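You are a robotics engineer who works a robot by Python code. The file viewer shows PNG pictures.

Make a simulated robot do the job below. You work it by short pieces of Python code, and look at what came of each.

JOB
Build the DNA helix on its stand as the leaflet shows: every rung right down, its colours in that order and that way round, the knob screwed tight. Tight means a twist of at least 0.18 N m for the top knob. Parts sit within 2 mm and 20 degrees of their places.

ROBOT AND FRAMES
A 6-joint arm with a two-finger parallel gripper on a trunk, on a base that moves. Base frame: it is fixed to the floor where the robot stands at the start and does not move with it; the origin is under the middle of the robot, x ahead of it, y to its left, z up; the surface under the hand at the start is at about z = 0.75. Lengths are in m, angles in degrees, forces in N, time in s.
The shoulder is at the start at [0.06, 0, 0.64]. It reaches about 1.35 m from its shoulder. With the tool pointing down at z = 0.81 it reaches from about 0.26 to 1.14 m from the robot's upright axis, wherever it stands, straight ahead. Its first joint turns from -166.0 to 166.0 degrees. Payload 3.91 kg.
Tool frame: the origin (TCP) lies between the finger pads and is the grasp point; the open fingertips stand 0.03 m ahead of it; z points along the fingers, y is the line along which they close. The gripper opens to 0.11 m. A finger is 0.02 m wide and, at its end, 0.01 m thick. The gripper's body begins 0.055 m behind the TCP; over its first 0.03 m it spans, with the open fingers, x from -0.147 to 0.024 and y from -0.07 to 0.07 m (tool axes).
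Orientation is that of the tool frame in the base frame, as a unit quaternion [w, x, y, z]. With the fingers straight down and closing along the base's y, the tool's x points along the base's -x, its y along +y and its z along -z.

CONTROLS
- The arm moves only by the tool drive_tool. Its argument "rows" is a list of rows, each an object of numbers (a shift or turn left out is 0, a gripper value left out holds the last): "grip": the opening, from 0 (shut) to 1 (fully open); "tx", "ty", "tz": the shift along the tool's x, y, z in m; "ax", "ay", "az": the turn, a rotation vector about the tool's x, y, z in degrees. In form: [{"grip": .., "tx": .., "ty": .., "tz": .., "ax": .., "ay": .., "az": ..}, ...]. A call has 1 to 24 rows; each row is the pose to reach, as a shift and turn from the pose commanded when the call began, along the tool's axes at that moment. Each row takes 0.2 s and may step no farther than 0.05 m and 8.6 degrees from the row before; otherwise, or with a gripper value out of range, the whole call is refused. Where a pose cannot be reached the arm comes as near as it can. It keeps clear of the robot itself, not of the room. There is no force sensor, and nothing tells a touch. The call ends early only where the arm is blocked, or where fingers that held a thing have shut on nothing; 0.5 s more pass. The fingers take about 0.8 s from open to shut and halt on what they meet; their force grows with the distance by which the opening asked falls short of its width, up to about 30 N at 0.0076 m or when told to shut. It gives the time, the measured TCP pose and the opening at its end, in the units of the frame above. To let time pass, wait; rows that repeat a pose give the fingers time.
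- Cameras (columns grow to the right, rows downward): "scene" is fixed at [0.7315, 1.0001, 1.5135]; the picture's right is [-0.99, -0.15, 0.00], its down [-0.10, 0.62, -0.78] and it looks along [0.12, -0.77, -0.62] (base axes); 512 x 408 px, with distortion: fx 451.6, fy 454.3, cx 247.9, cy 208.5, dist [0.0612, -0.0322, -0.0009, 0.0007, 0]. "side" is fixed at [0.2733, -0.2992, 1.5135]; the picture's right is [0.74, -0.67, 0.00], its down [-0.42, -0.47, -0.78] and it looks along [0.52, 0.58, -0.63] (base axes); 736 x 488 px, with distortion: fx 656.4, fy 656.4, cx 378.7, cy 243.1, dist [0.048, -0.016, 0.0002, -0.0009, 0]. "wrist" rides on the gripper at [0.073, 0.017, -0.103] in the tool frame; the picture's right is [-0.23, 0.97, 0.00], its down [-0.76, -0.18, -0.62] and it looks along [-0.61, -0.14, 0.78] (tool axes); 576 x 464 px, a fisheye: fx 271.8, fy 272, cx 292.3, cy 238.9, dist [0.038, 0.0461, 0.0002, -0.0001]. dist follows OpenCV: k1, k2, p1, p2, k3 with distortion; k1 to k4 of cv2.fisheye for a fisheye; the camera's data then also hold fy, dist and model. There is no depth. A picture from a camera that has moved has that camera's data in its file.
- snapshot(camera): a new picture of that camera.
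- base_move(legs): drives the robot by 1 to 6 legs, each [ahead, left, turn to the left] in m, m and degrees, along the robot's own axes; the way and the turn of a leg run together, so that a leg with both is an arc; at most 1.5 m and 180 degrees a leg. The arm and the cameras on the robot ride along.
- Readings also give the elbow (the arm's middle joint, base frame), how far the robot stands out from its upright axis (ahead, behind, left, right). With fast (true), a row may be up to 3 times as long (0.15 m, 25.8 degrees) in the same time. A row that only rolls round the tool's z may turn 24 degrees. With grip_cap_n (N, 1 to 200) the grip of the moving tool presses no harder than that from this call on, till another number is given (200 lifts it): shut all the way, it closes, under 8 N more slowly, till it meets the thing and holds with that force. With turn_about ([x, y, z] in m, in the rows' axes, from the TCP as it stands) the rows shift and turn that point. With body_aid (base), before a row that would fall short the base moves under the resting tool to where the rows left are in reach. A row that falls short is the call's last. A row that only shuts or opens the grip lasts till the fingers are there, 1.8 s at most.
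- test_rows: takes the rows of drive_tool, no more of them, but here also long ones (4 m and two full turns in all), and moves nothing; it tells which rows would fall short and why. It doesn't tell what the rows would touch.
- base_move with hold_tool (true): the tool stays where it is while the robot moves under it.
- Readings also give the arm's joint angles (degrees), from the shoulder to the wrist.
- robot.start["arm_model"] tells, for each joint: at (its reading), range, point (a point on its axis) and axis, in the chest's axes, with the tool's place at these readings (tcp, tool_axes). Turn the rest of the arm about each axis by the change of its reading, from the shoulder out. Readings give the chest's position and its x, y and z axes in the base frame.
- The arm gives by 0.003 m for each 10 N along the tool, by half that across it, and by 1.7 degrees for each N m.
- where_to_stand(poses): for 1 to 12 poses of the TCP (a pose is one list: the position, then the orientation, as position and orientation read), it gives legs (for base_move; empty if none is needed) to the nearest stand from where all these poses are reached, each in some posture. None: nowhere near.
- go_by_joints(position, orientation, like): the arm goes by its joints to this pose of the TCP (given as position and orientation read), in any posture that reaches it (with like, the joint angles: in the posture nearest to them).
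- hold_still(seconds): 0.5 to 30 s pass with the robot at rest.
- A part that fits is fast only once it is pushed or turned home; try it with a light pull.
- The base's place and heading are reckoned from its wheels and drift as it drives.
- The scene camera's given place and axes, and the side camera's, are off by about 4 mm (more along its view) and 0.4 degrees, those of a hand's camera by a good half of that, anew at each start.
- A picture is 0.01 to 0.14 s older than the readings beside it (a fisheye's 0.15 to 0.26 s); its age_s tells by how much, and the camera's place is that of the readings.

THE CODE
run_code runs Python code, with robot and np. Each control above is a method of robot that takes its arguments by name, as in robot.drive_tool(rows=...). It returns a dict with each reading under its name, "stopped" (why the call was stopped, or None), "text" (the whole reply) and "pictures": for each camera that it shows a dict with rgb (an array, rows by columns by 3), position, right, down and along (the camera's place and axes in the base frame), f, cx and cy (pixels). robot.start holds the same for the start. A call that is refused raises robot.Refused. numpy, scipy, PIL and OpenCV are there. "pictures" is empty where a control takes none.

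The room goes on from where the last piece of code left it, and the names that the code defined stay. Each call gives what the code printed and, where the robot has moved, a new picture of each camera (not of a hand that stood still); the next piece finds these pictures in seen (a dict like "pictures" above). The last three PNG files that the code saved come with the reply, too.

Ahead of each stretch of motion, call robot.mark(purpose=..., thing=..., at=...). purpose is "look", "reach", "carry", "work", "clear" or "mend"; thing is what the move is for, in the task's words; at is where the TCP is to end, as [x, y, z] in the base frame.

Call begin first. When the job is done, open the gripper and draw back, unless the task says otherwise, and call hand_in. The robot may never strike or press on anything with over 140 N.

Request:
begin()

```text
The code runs in /workdir/runs/start0.
time: 0.0
position: [0.5689, 0.2351, 1.0389]
orientation: [0.001, 0.0, 1.0, 0.0]
gripper_width: 0.1102
joint angles: [-24.8, -3.7, 0.0, 97.3, 0.0, 86.2, 24.8]
elbow: [0.0691, 0.0048, 1.2346]
robot x, y, heading: [-0.0005, 0.0004, -0.1]
stands out: [0.718, 0.305, 0.305, 0.305]
chest position: [0.061, -0.0007, 0.6395]
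chest axes: [[1.0, 0.0, -0.0026], [0.0, 1.0, -0.0007], [0.0026, 0.0007, 1.0]]
at 0 s; pictures: scene, wrist, side
```

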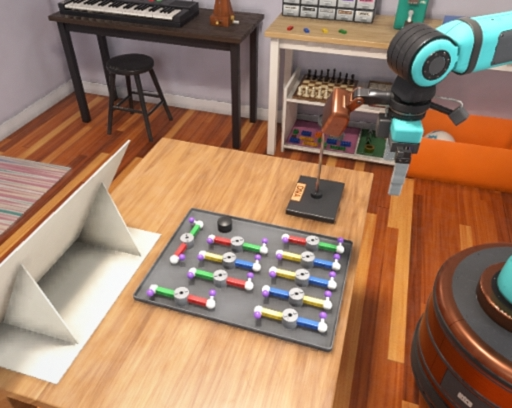

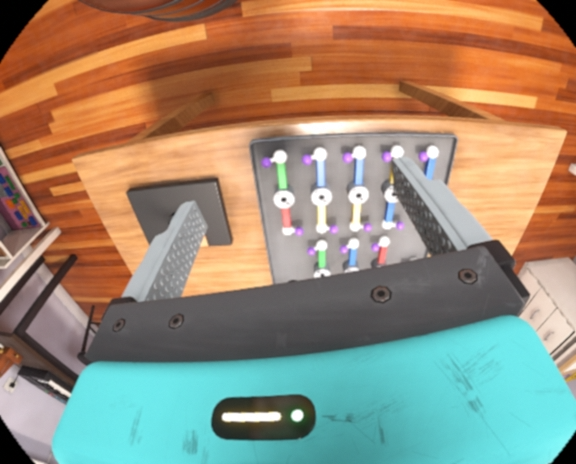

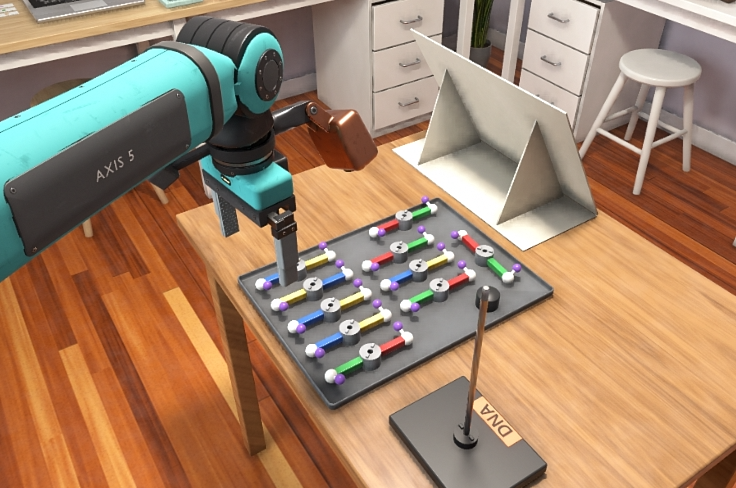

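```python
import cv2, json
from PIL import Image
s=robot.start
print({k:(v if k not in('pictures',) else list(v)) for k,v in s.items()})
for k,p in s['pictures'].items():
    print(k,{a:b for a,b in p.items() if a!='rgb'})
def save(rgb,name,box=None,z=2):
    if box: rgb=rgb[box[1]:box[3],box[0]:box[2]]
    Image.fromarray(cv2.resize(np.ascontiguousarray(rgb),None,fx=z,fy=z,interpolation=cv2.INTER_CUBIC)).save(name)
P=s['pictures']
save(P['side']['rgb'],'side_z.png',(220,170,580,488),4)
save(P['scene']['rgb'],'scene_z.png',(120,110,400,370),5)
save(P['wrist']['rgb'],'wrist_z.png',(110,110,480,300),4)
```

```text
{'stopped': None, 'text': 'time: 0.0\nposition: [0.5689, 0.2351, 1.0389]\norientation: [0.001, 0.0, 1.0, 0.0]\ngripper_width: 0.1102\njoint angles: [-24.8, -3.7, 0.0, 97.3, 0.0, 86.2, 24.8]\nelbow: [0.0691, 0.0048, 1.2346]\nrobot x, y, heading: [-0.0005, 0.0004, -0.1]\nstands out: [0.718, 0.305, 0.305, 0.305]\nchest position: [0.061, -0.0007, 0.6395]\nchest axes: [[1.0, 0.0, -0.0026], [0.0, 1.0, -0.0007], [0.0026, 0.0007, 1.0]]', 'time': 0.0, 'position': [0.5689, 0.2351, 1.0389], 'orientation': [0.001, 0.0, 1.0, 0.0], 'gripper_width': 0.1102, 'joint angles': [-24.8, -3.7, 0.0, 97.3, 0.0, 86.2, 24.8], 'elbow': [0.0691, 0.0048, 1.2346], 'robot x, y, heading': [-0.0005, 0.0004, -0.1], 'stands out': [0.718, 0.305, 0.305, 0.305], 'chest position': [0.061, -0.0007, 0.6395], 'chest axes': [[1.0, 0.0, -0.0026], [0.0, 1.0, -0.0007], [0.0026, 0.0007, 1.0]], 'pictures': ['scene', 'wrist', 'side'], 'arm_model': {'at': [-24.82, -3.65, 0.0, 97.31, -0.05, 86.24, 24.82], 'range': [[-164.0, 164.0], [-84.0, 118.0], [0.0, 0.0], [2.0, 147.0], [-164.0, 164.0], [-115.0, 115.0], [-172.0, 172.0]], 'point': [[-0.0013, -0.0004, -0.1493], [-0.0016, -0.0005, 0.0007], [-0.0124, -0.0054, 0.1781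], [0.0044, 0.0026, 0.5952], [0.1656, 0.0772, 0.6307], [0.5027, 0.233, 0.608], [0.5031, 0.2331, 0.538]], 'axis': [[0.0026, 0.0007, -1.0], [-0.4197, 0.9077, -0.0004], [0.0, 0.0, 0.0], [-0.4197, 0.9077, -0.0004], [0.906, 0.4189, -0.0611], [-0.4198, 0.9076, -0.0012], [0.0045, 0.0008, -1.0]], 'slides': [False, False, False, False, False, False, False], 'tcp': [0.5037, 0.2332, 0.403], 'tool_axes': [[-1.0, -0.0001, -0.0045], [-0.0001, 1.0, 0.0008], [0.0045, 0.0008, -1.0]]}}
scene {'position': array([0.7315, 1.0001, 1.5135]), 'right': array([-0.988 , -0.1547,  0.    ]), 'down': array([-0.0965,  0.6167, -0.7812]), 'along': array([ 0.1208, -0.7718, -0.6242]), 'f': 451.6, 'cx': 247.9, 'cy': 208.5, 'fy': 454.3, 'dist': array([ 0.0612, -0.0322, -0.0009,  0.0007,  0.    ]), 'model': 'radial', 'age_s': 0.093}
wrist {'position': array([0.4969, 0.2519, 1.1416]), 'right': array([ 2.271e-01,  9.739e-01, -9.000e-04]), 'down': array([ 0.7618, -0.1771,  0.6231]), 'along': array([ 0.6066, -0.1422, -0.7821]), 'f': 271.8, 'cx': 292.3, 'cy': 238.9, 'fy': 272.0, 'dist': array([ 0.038 ,  0.0461,  0.0002, -0.0001]), 'model': 'fisheye', 'age_s': 0.236}
side {'position': array([ 0.2733, -0.2992,  1.5135]), 'right': array([ 0.7432, -0.6691,  0.    ]), 'down': array([-0.422 , -0.4687, -0.7761]), 'along': array([ 0.5193,  0.5768, -0.6306]), 'f': 656.4, 'cx': 378.7, 'cy': 243.1, 'fy': 656.4, 'dist': array([ 0.048 , -0.016 ,  0.0002, -0.0009,  0.    ]), 'model': 'radial', 'age_s': 0.098}
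at 0 s; pictures: side_z.png, scene_z.png, wrist_z.png
```

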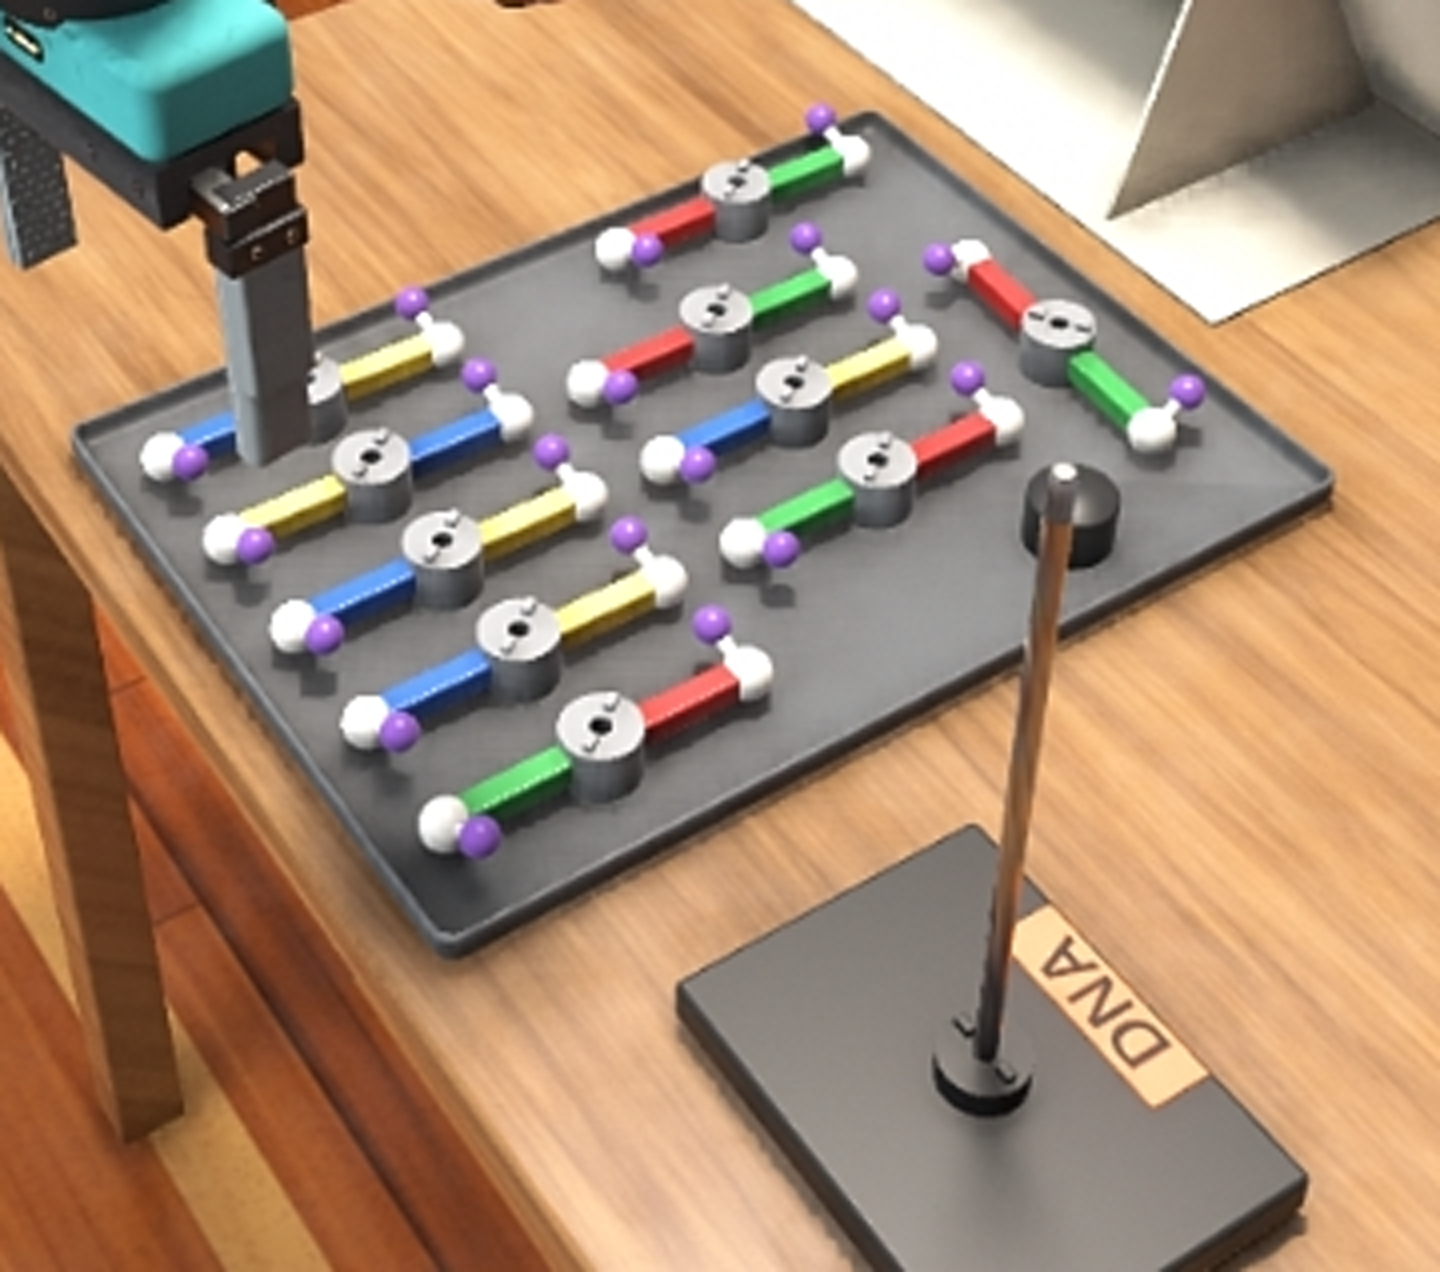

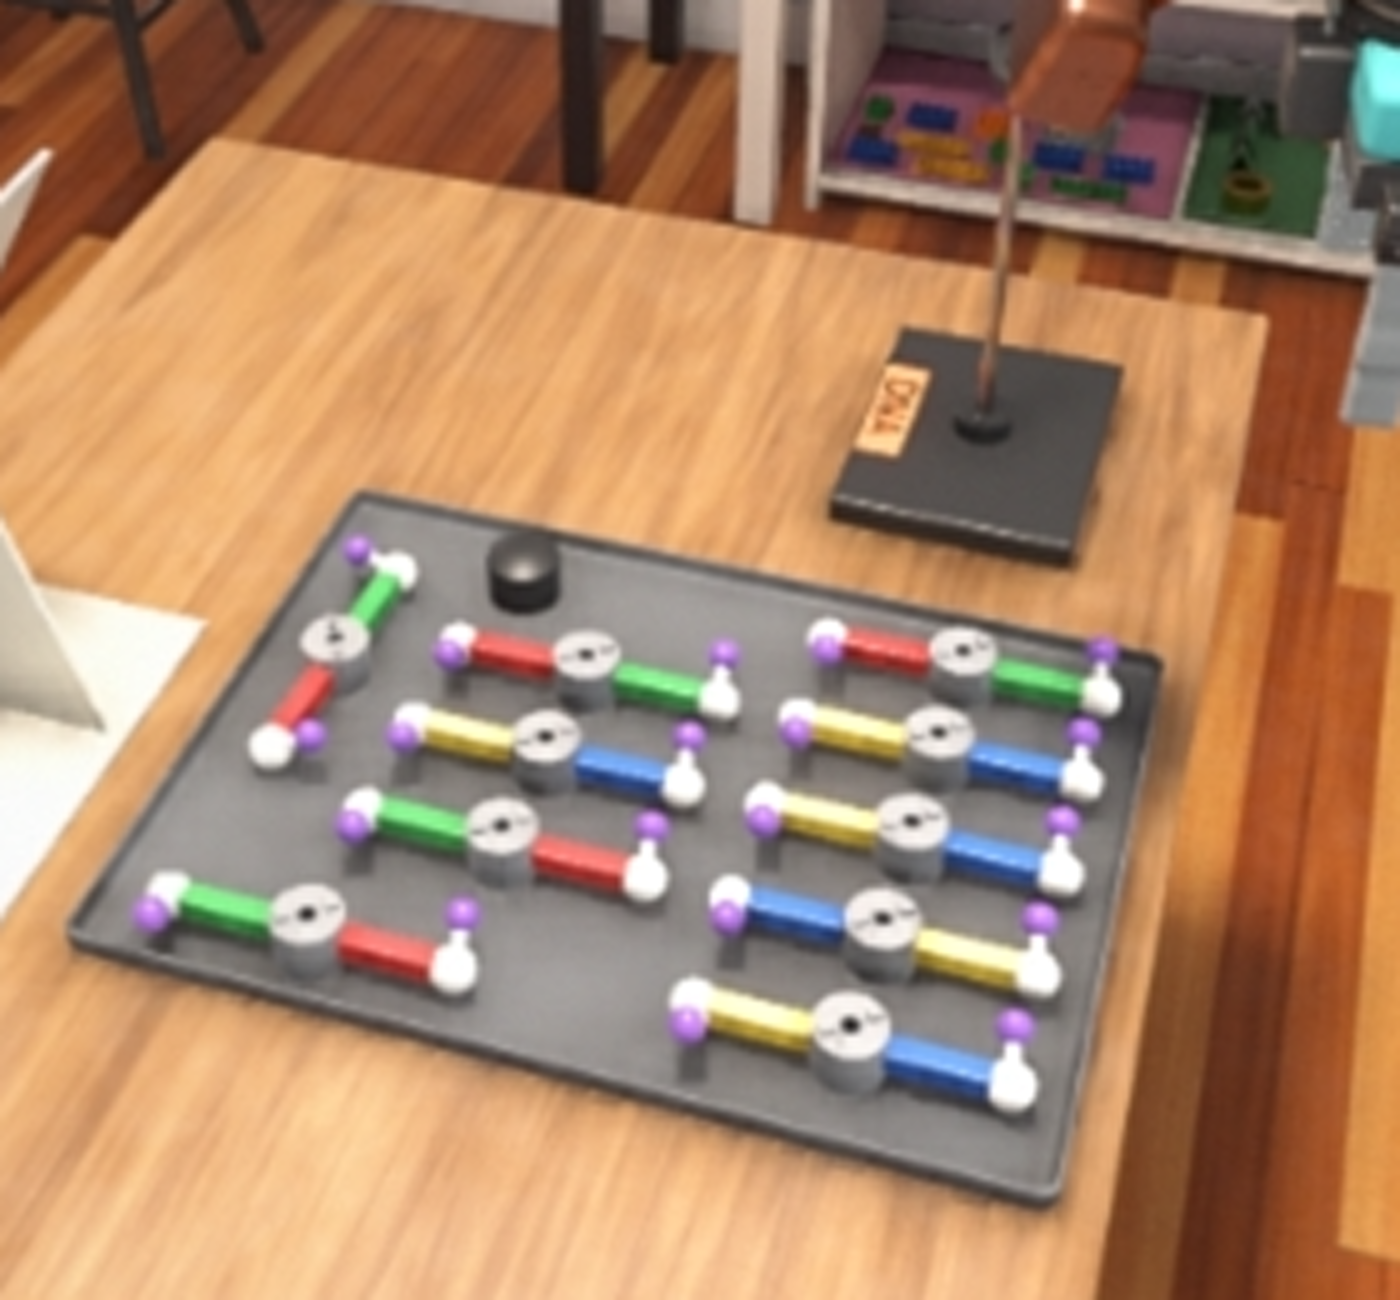

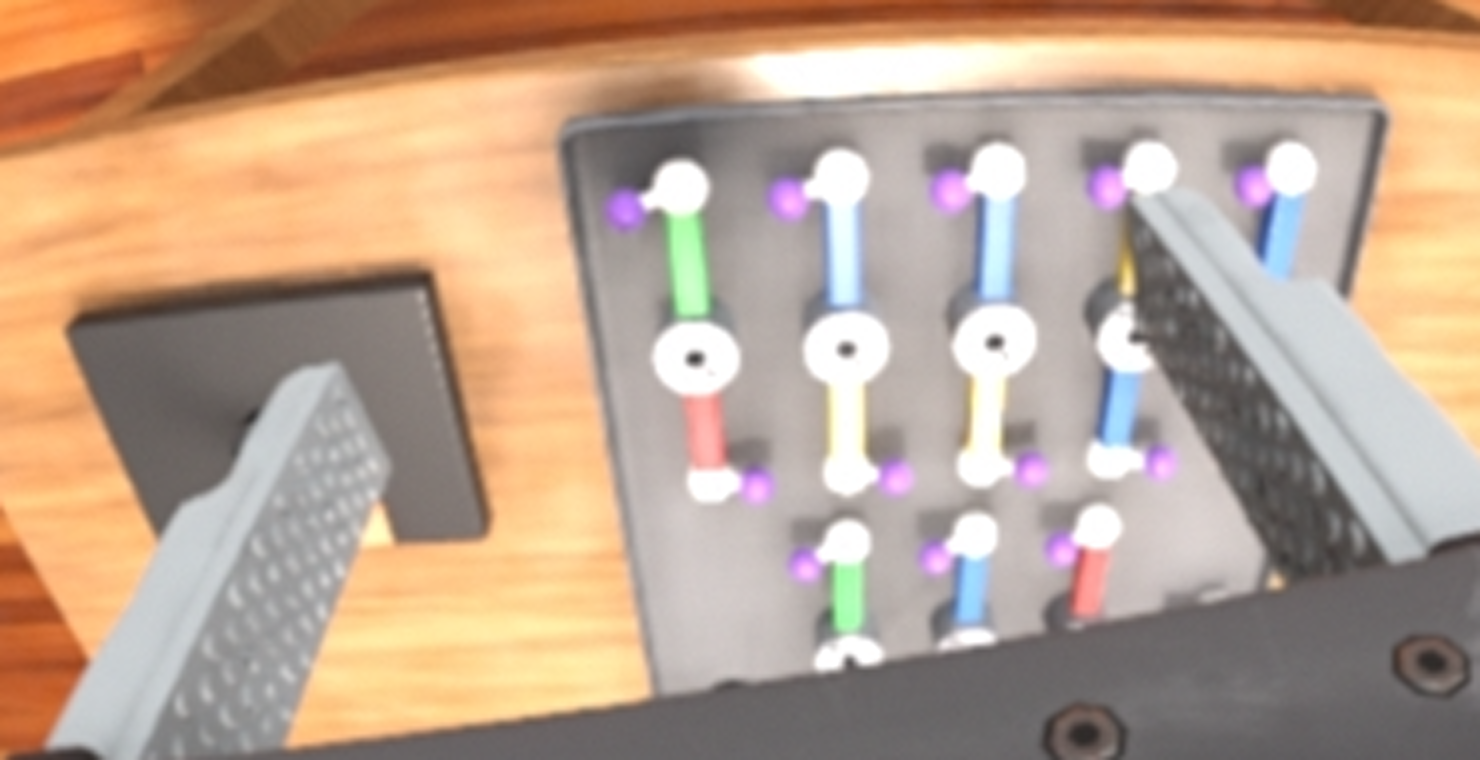

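```python
from scipy.spatial.transform import Rotation as Rot
from scipy.optimize import least_squares
def Kof(c): return np.array([[c['f'],0,c['cx']],[0,c.get('fy',c['f']),c['cy']],[0,0,1.]])
def Rof(c):
    M=np.array([c['right'],c['down'],c['along']],float).T
    u,_,v=np.linalg.svd(M); return u@v
def proj(c,X):
    X=np.atleast_2d(np.array(X,float)); Y=(X-np.array(c['position']))@Rof(c)
    if c['model']=='fisheye':
        r=np.hypot(Y[:,0],Y[:,1]); th=np.arctan2(r,Y[:,2]); k=c['dist']
        td=th*(1+k[0]*th**2+k[1]*th**4+k[2]*th**6+k[3]*th**8)
        s=td/np.maximum(r,1e-12)
        return np.c_[c['f']*Y[:,0]*s+c['cx'],c['fy']*Y[:,1]*s+c['cy']]
    return cv2.projectPoints(Y.reshape(-1,1,3),np.zeros(3),np.zeros(3),Kof(c),np.array(c['dist'],float))[0].reshape(-1,2)
def ray(c,uv):
    uv=np.atleast_2d(np.array(uv,float))
    if c['model']=='fisheye':
        x=(uv[:,0]-c['cx'])/c['f']; y=(uv[:,1]-c['cy'])/c['fy']; td=np.hypot(x,y); th=td.copy(); k=c['dist']
        for _ in range(20):
            th-= (th*(1+k[0]*th**2+k[1]*th**4+k[2]*th**6+k[3]*th**8)-td)/(1+3*k[0]*th**2+5*k[1]*th**4+7*k[2]*th**6+9*k[3]*th**8)
        s=np.sin(th)/np.maximum(td,1e-12); d=np.c_[x*s,y*s,np.cos(th)]
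    else:
        n=cv2.undistortPoints(uv.reshape(-1,1,2),Kof(c),np.array(c['dist'],float)).reshape(-1,2)
        d=np.c_[n,np.ones(len(n))]; d/=np.linalg.norm(d,axis=1)[:,None]
    return d@Rof(c).T
def onz(c,uv,z):
    d=ray(c,uv); p=np.array(c['position']); return p+d*((z-p[2])/d[:,2])[:,None]
def tri(obs):
    A=np.zeros((3,3));b=np.zeros(3)
    for c,uv in obs:
        d=ray(c,uv)[0]; M=np.eye(3)-np.outer(d,d); A+=M;b+=M@np.array(c['position'])
    X=np.linalg.solve(A,b)
    return X,[np.round(proj(c,X)[0]-np.array(uv),2) for c,uv in obs]
np.set_printoptions(precision=4,suppress=True,linewidth=160)
SD,SC,W0=P['side'],P['scene'],P['wrist']
sd=lambda x,y:(220+(x+.5)/4-.5,170+(y+.5)/4-.5)
sc=lambda x,y:(120+(x+.5)/5-.5,110+(y+.5)/5-.5)
wr=lambda x,y:(110+(x+.5)/4-.5,110+(y+.5)/4-.5)
pts={'h0':((600,725),(962,650)),'h1':((518,628),(939,732)),'h2':((442,539),(912,821)),'h3':((371,456),(882,917)),
'h5':((878,459),(586,653)),'h6':((793,382),(545,736)),'h7':((716,310),(501,824)),'h8':((736,182),(306,914)),'h9':((1058,323),(335,636)),
'knob':((1070,490),(524,561)),'rodtop':((1063,470),(1018,105)),'collar':((984,1050),(985,417)),
'st1':((975,823),(833,500)),'st2':((678,985),(1073,545)),'st3':((1307,1178),(903,328)),
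'tr1':((865,112),(70,930)),'tr2':((1335,472),(358,490)),'tr3':((447,945),(1163,655)),'tr4':((72,432),(1057,1195))}
for k,(a,b) in pts.items(): print(k,*tri([(SD,sd(*a)),(SC,sc(*b))]))
print('easel top near',tri([(SD,(566,112)),(SC,(129,141))]))
print('easel base near',tri([(SD,(523,250)),(SC,(161,234))]))
print(onz(SD,[(392,150),(598,214),(523,250),(177,215)],0.75))
print(onz(SC,[(58,383),(161,234),(162,138),(373,173),(0,395),(335,400)],0.75))
```

```text
h0 [0.7009 0.1915 0.7826] [array([ 1.89, -1.06]), array([1.15, 0.71])]
h1 [0.7092 0.2487 0.7831] [array([ 1.62, -0.88]), array([1.06, 0.65])]
h2 [0.7179 0.3057 0.7832] [array([ 1.62, -0.85]), array([1.14, 0.71])]
h3 [0.7267 0.3626 0.7837] [array([ 1.77, -0.9 ]), array([1.34, 0.83])]
h5 [0.8783 0.2225 0.784 ] [array([ 1.01, -0.73]), array([0.66, 0.55])]
h6 [0.8868 0.2801 0.7838] [array([ 1.17, -0.83]), array([0.83, 0.68])]
h7 [0.8955 0.3365 0.7842] [array([ 1.22, -0.85]), array([0.93, 0.75])]
h8 [0.9662 0.3985 0.7842] [array([ 0.93, -0.7 ]), array([0.79, 0.68])]
h9 [0.9988 0.2303 0.7848] [array([ 0.96, -0.8 ]), array([0.66, 0.62])]
knob [0.9221 0.1587 0.7828] [array([ 0.37, -0.29]), array([0.23, 0.2 ])]
rodtop [0.7157 0.0306 0.9974] [array([-11.43,   8.29]), array([-5.02, -4.56])]
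collar [0.6991 0.0037 0.7835] [array([ 0.61, -0.38]), array([0.29, 0.2 ])]
st1 [0.774  0.0741 0.7726] [array([ 0.72, -0.48]), array([0.38, 0.29])]
st2 [0.6489 0.0935 0.7736] [array([ 1.7 , -0.95]), array([0.9 , 0.53])]
st3 [ 0.7479 -0.0907  0.7715] [array([ 1.15, -0.78]), array([0.48, 0.37])]
tr1 [1.0664 0.411  0.7707] [array([ 0.97, -0.82]), array([0.87, 0.8 ])]
tr2 [1.0233 0.1009 0.7699] [array([ 0.37, -0.31]), array([0.21, 0.21])]
tr3 [0.6044 0.1622 0.7671] [array([ 1.91, -0.93]), array([1.1 , 0.56])]
tr4 [0.6517 0.4733 0.7674] [array([ 1.66, -0.62]), array([1.43, 0.76])]
easel top near (array([1.1162, 0.1983, 1.0188]), [array([-0.6 ,  0.74]), array([-0.41, -0.56])])
easel base near (array([1.0748, 0.2026, 0.7596]), [array([ 0.43, -0.38]), array([0.29, 0.29])])
[[1.1446 0.6241 0.75  ]
 [1.2785 0.1807 0.75  ]
 [1.0836 0.2088 0.75  ]
 [0.6695 0.7246 0.75  ]]
[[ 1.1413  0.6067  0.75  ]
 [ 1.0803  0.1914  0.75  ]
 [ 1.2214 -0.2705  0.75  ]
 [ 0.5366 -0.1682  0.75  ]
 [ 1.2308  0.6424  0.75  ]
 [ 0.6449  0.5629  0.75  ]]
at 0 s; pictures: none, as the robot has not moved
```

```python
save(SC['rgb'],'a.png',(310,10,490,210),7)
save(SD['rgb'],'b.png',(130,10,400,300),5)
save(SD['rgb'],'c.png',(420,270,540,470),7)
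def Rq(q): return Rot.from_quat([q[1],q[2],q[3],q[0]]).as_matrix()
def qR(R):
    q=Rot.from_matrix(R).as_quat(); return [q[3],q[0],q[1],q[2]]
p0=np.array(s['position']);R0=Rq(s['orientation'])
for n,X in {'tcp':[0,0,0],'cam':[.073,.017,-.103],'tipL':[0,.06,.03],'tipR':[0,-.06,.03],'ext':[-.147,0,-.085]}.items():
    w=p0+R0@np.array(X)
    print(n,(proj(SC,w)[0]-[310,10]+.5)*7,(proj(SD,w)[0]-[130,10]+.5)*5)
for z in (1.0,1.02,1.03,1.04,1.05): print(z,onz(SD,sd(1063,470),z))
```

```text
tcp [ 593.3612 1077.5104] [ 650.4139 1138.627 ]
cam [999.9081 780.917 ] [240.018 853.385]
tipL [ 590.9413 1297.8115] [ 527.0885 1120.9042]
tipR [ 553.0234 1053.0036] [ 815.5278 1364.5449]
ext [ 80.2312 754.6469] [1125.5395  601.8261]
1.0 [[0.7334 0.0294 1.    ]]
1.02 [[0.7155 0.0166 1.02  ]]
1.03 [[0.7065 0.0102 1.03  ]]
1.04 [[0.6976 0.0038 1.04  ]]
1.05 [[ 0.6886 -0.0026  1.05  ]]
at 0 s; pictures: a.png, b.png, c.png
```

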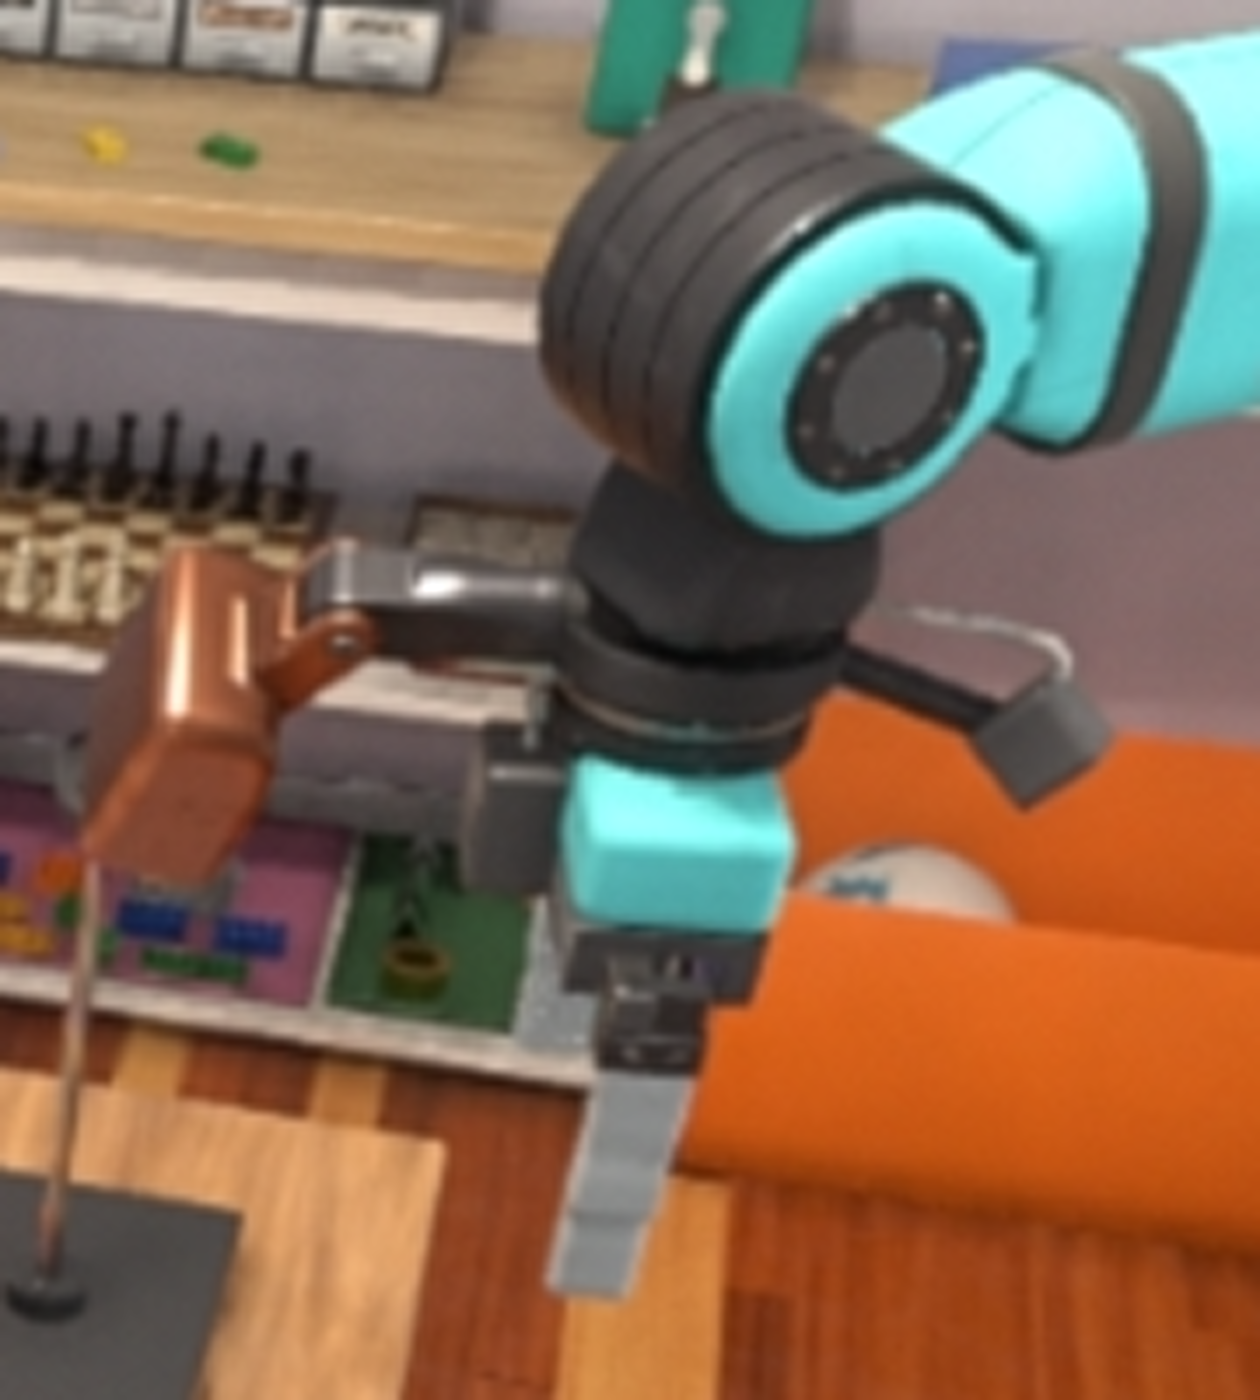

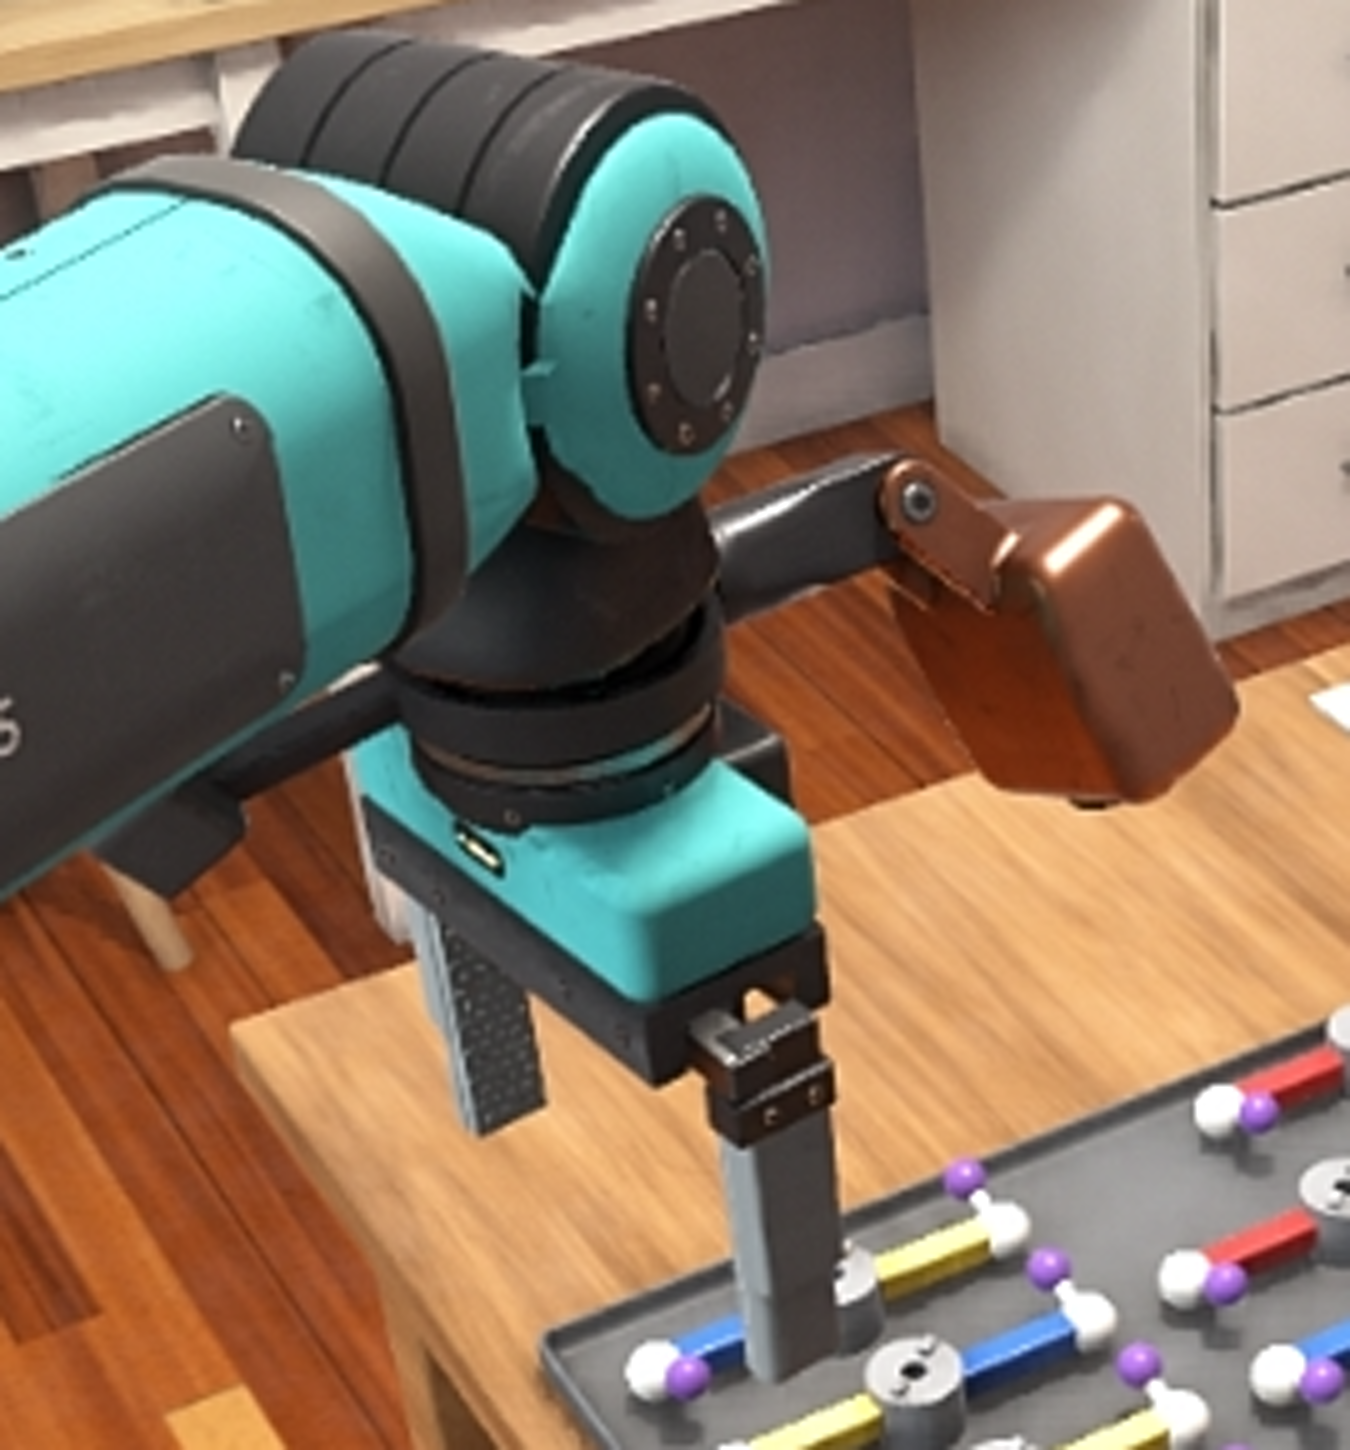

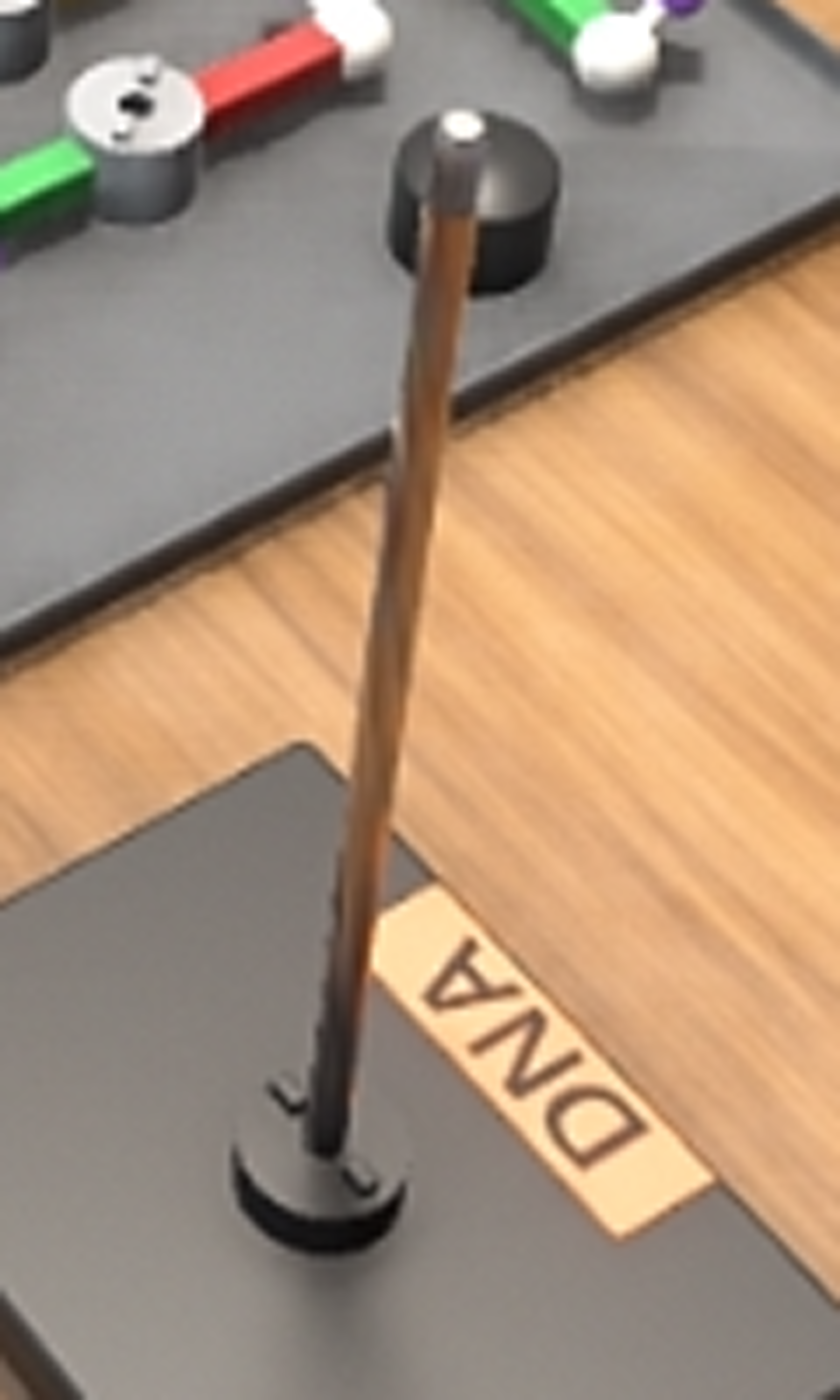

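```python
fa=lambda x,y:np.array((310+(x+.5)/7-.5,10+(y+.5)/7-.5))
fb=lambda x,y:np.array((130+(x+.5)/5-.5,10+(y+.5)/5-.5))
def sym(a,b):
    f=lambda v:np.r_[proj(SC,p0+R0@[v[0],v[1],v[2]])[0]-fa(*a),proj(SD,p0+R0@[v[0],-v[1],v[2]])[0]-fb(*b)]
    r=least_squares(f,[0,0.03,-0.08]); return r.x,r.fun.round(1)
for n,a,b in [('outlow',(85,865),(1240,715)),('inlow',(215,880),(1150,800)),('inup',(275,765),(1045,575)),('outup',(165,745),(1125,500)),
 ('body+x',(752,1005),(655,1085)),('body-x',(562,990),(830,1000)),('tip+x',(628,1297),(770,1383)),('tip-x',(548,1287),(840,1345))]:
    print(n,*sym(a,b))
def ony(c,uv,y):
    d=R0.T@ray(c,uv)[0]; o=R0.T@(c['position']-p0); return o+d*(y-o[1])/d[1]
for a in [(1030,808),(1112,740),(1065,680),(975,735)]: print(a,ony(SC,fa(*a),0.03),ony(SC,fa(*a),0.008))
# simple arm model
L1=0.5945; L2=np.linalg.norm(np.array([0.5027,0.233,0.608])-[0.0044,0.0026,0.5952]); print(L2)
def Rtool(az,tilt):
    # az: azimuth of tool +x (deg); tilt: lean of the fingers toward that azimuth
    return (Rot.from_euler('z',az,degrees=True)*Rot.from_euler('y',-tilt,degrees=True)*Rot.from_euler('x',180,degrees=True)).as_matrix()
print(Rtool(180,0),Rtool(0,30))
CAM=np.array([.073,.017,-.103])
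for cam,az,t in [([1.36,0.37,1.17],-20,0),([1.33,0.37,1.17],-20,10),([1.30,0.33,1.17],-30,20),([1.3,0.3,1.15],-45,20),([1.27,0.3,1.15],-45,25),([1.33,0.15,1.05],-75,0)]:
    R=Rtool(az,t); p=np.array(cam)-R@CAM
    print(cam,az,t,p,robot.where_to_stand(poses=[list(p)+qR(R)])['text'])
```

```text
outlow [-0.1431  0.0452 -0.0763] [ 0.1  0.8 -0.1 -0.5]
inlow [-0.1095  0.0517 -0.0731] [ 0.6  3.6 -0.3 -2.3]
inup [-0.1033  0.0262 -0.113 ] [-1.2 -7.5  0.6  4.8]
outup [-0.1313  0.0211 -0.1176] [-1.5 -9.5  0.8  6.2]
body+x [ 0.0229  0.047  -0.0542] [-0.1 -0.3  0.   0.2]
body-x [-0.0225  0.0466 -0.0538] [-0.  -0.2  0.   0.1]
tip+x [0.0103 0.0566 0.0316] [ 0.   0.2 -0.  -0.1]
tip-x [-0.0098  0.0558  0.0323] [ 0.1  0.6 -0.1 -0.4]
(1030, 808) [ 0.0777  0.03   -0.1028] [ 0.0849  0.008  -0.0917]
(1112, 740) [ 0.0906  0.03   -0.1215] [ 0.0982  0.008  -0.111 ]
(1065, 680) [ 0.076   0.03   -0.1357] [ 0.0832  0.008  -0.1256]
(975, 735) [ 0.0603  0.03   -0.1207] [ 0.067   0.008  -0.1101]
0.5491364948717213
[[-1.  0.  0.]
 [ 0.  1.  0.]
 [ 0.  0. -1.]] [[ 0.866 -0.     0.5  ]
 [ 0.    -1.    -0.   ]
 [ 0.5    0.    -0.866]]
[1.36, 0.37, 1.17] -20 0 [1.2972 0.4109 1.067 ] legs: [[0.45, 0.3, 0.0]]
[1.33, 0.37, 1.17] -20 10 [1.2851 0.4044 1.0559] legs: [[0.45, 0.3, 0.0]]
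[1.3, 0.33, 1.17] -30 20 [1.2796 0.3614 1.0482] legs: [[0.45, 0.3, 0.0]]
[1.3, 0.3, 1.15] -45 20 [1.2884 0.3356 1.0282] legs: [[0.45, 0.3, 0.0]]
[1.27, 0.3, 1.15] -45 25 [1.266  0.328  1.0258] legs: [[0.45, 0.225, 0.0]]
[1.33, 0.15, 1.05] -75 0 [1.3275 0.2249 0.947 ] legs: [[0.45, 0.225, 0.0]]
at 0 s; pictures: scene, wrist, side
```

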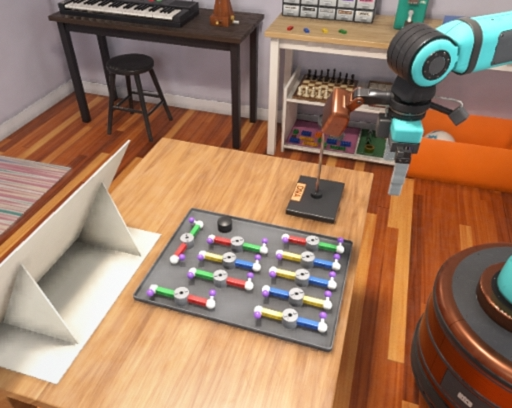

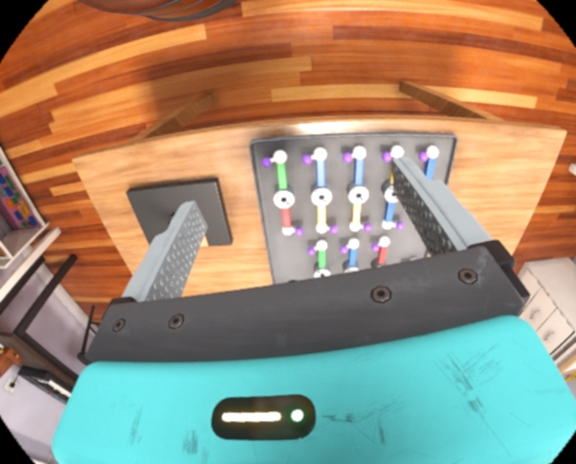

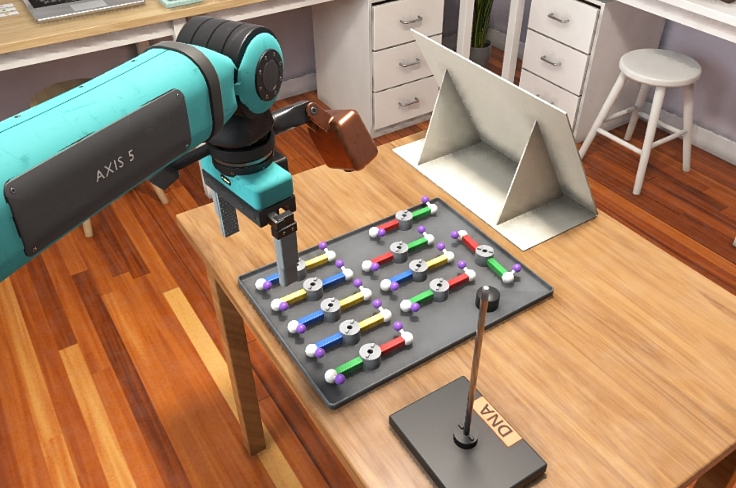

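```python
robot.mark(purpose="look",thing="leaflet",at=[0.839,0.585,1.039])
r=robot.base_move(legs=[[0.27,0.35,0]])
print(r['text'])
LOG=[('start',s),('base1',r)]
```

```text
time: 2.7
position: [0.8334, 0.5933, 1.0391]
orientation: [0.001, -0.004, 1.0, -0.001]
gripper_width: 0.1102
joint angles: [-24.8, -3.7, 0.0, 97.3, -0.1, 86.3, 24.8]
elbow: [0.3357, 0.3578, 1.2346]
robot x, y, heading: [0.2688, 0.3548, 0.3]
stands out: [0.717, 0.305, 0.305, 0.305]
chest position: [0.3279, 0.3547, 0.639]
chest axes: [[1.0, 0.0083, -0.0023], [-0.0083, 1.0, -0.0005], [0.0023, 0.0006, 1.0]]
at 3 s; pictures: scene, wrist, side
```

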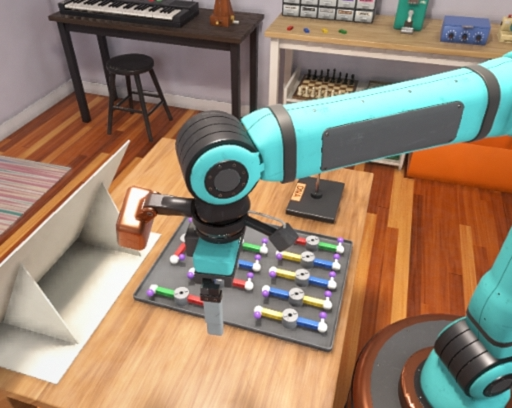

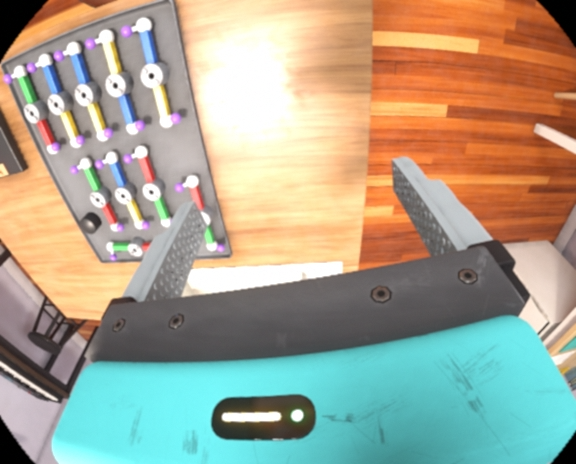

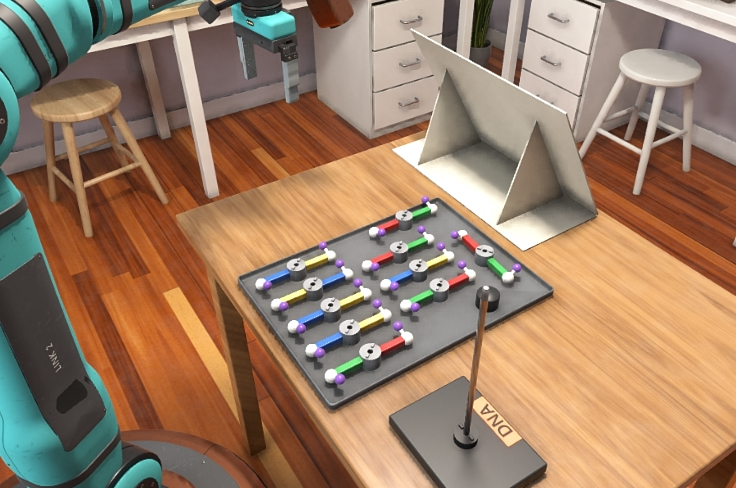

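```python
S1={k:v for k,v in seen.items()}
def avg(cam,n=6):
    ps=[robot.snapshot(camera=cam) for _ in range(n)]
    c=dict(ps[-1]['pictures'][cam]); c['rgb']=np.mean([p['pictures'][cam]['rgb'].astype(float) for p in ps],0).round().astype(np.uint8); return c
SD1=avg('side');SC1=avg('scene')
AM=s['arm_model']
def fk(q,chest):
    T=np.eye(4); pts=[]
    for i in range(7):
        a=np.array(AM['axis'][i]); pt=np.array(AM['point'][i])
        pts.append(T[:3,:3]@pt+T[:3,3])
        if np.linalg.norm(a)<.5: continue
        R=Rot.from_rotvec(a/np.linalg.norm(a)*np.radians(q[i]-AM['at'][i])).as_matrix()
        M=np.eye(4);M[:3,:3]=R;M[:3,3]=pt-R@pt;T=T@M
    cp,cR=chest
    return cp+cR@(T[:3,:3]@AM['tcp']+T[:3,3]),cR@T[:3,:3]@np.array(AM['tool_axes']).T,np.array(pts)@cR.T+cp
def ik(p,R,q0,chest):
    def f(v):
        a,B,_=fk(np.insert(v,2,0),chest); return np.r_[(a-p)*100,Rot.from_matrix(B.T@R).as_rotvec()*30]
    o=least_squares(f,np.delete(np.array(q0,float),2)); return np.insert(o.x,2,0),o.cost
chestof=lambda r:(np.array(r['chest position']),np.array(r['chest axes']).T)
RC=R0.T@Rof(W0); PC=R0.T@(W0['position']-p0); print(RC,PC)
def wcam(p,R,PC_=None,RC_=None):
    c={k:W0[k] for k in('f','fy','cx','cy','dist','model')}
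    M=R@(RC if RC_ is None else RC_); c.update(position=p+R@(PC if PC_ is None else PC_),right=M[:,0],down=M[:,1],along=M[:,2]); return c
tl=onz(SD,[(411,29)],1.019)[0]; tr_=np.array([1.1162,0.1983,1.019]); br=onz(SD,[(596,213)],0.76)[0]; bl=br+tl-tr_
print(tl,tr_,br,bl)
ch=chestof(r); nv=np.array([.989,-.147,0])
ims=[]
for p,az,t in [([1.26,0.39,1.0],-14,0),([1.25,0.39,1.06],-14,0),([1.235,0.39,1.03],-14,-7),([1.26,0.39,1.02],12,0)]:
    R=Rtool(az,t);p=np.array(p)
    q,c=ik(p,R,[0,40,0,40,0,100,(-165 if az<0 else 165)],ch)
    pts=fk(q,ch)[2]; u=pts[3]-pts[1];u/=np.linalg.norm(u); e=np.array([0.61,0.37,0.76])-pts[1]
    print(p,q.round(1),round(c,3),'edge clr',np.linalg.norm(e-u*(e@u)))
    im=W0['rgb'].copy(); c=wcam(p,R)
    for a in np.linspace(0,1,15):
        for b in np.linspace(0,1,11):
            X=tr_+(tl-tr_)*a+(br-tr_)*b; cv2.circle(im,tuple(proj(c,X)[0].astype(int)),2,(0,255,0),-1)
    ims.append(im)
save(np.vstack([np.hstack(ims[:2]),np.hstack(ims[2:])]),'a.png',z=1)
```

```text
[[-0.2271 -0.7631 -0.6051]
 [ 0.9739 -0.1771 -0.1422]
 [ 0.0014 -0.6216  0.7834]] [ 0.0718  0.0168 -0.1028]
[1.1779 0.6098 1.019 ] [1.1162 0.1983 1.019 ] [1.2653 0.1789 0.76  ] [1.327  0.5904 0.76  ]
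[1.26 0.39 1.  ] [  -1.7   37.8    0.    43.9   -0.    98.3 -163.8] 0.0 edge clr 0.12964187052806134
[1.25 0.39 1.06] [  -1.8   39.3    0.    34.6   -0.   106.1 -163.8] 0.0 edge clr 0.12203726790729283
[1.235 0.39  1.03 ] [  -1.4   39.     0.    38.8    2.   109.  -163.6] 0.0 edge clr 0.12390011661688548
[1.26 0.39 1.02] [ -1.7  38.7   0.   40.2  -0.  101.2 170.2] 0.0 edge clr 0.1252450914438621
at 3 s; pictures: a.png
```

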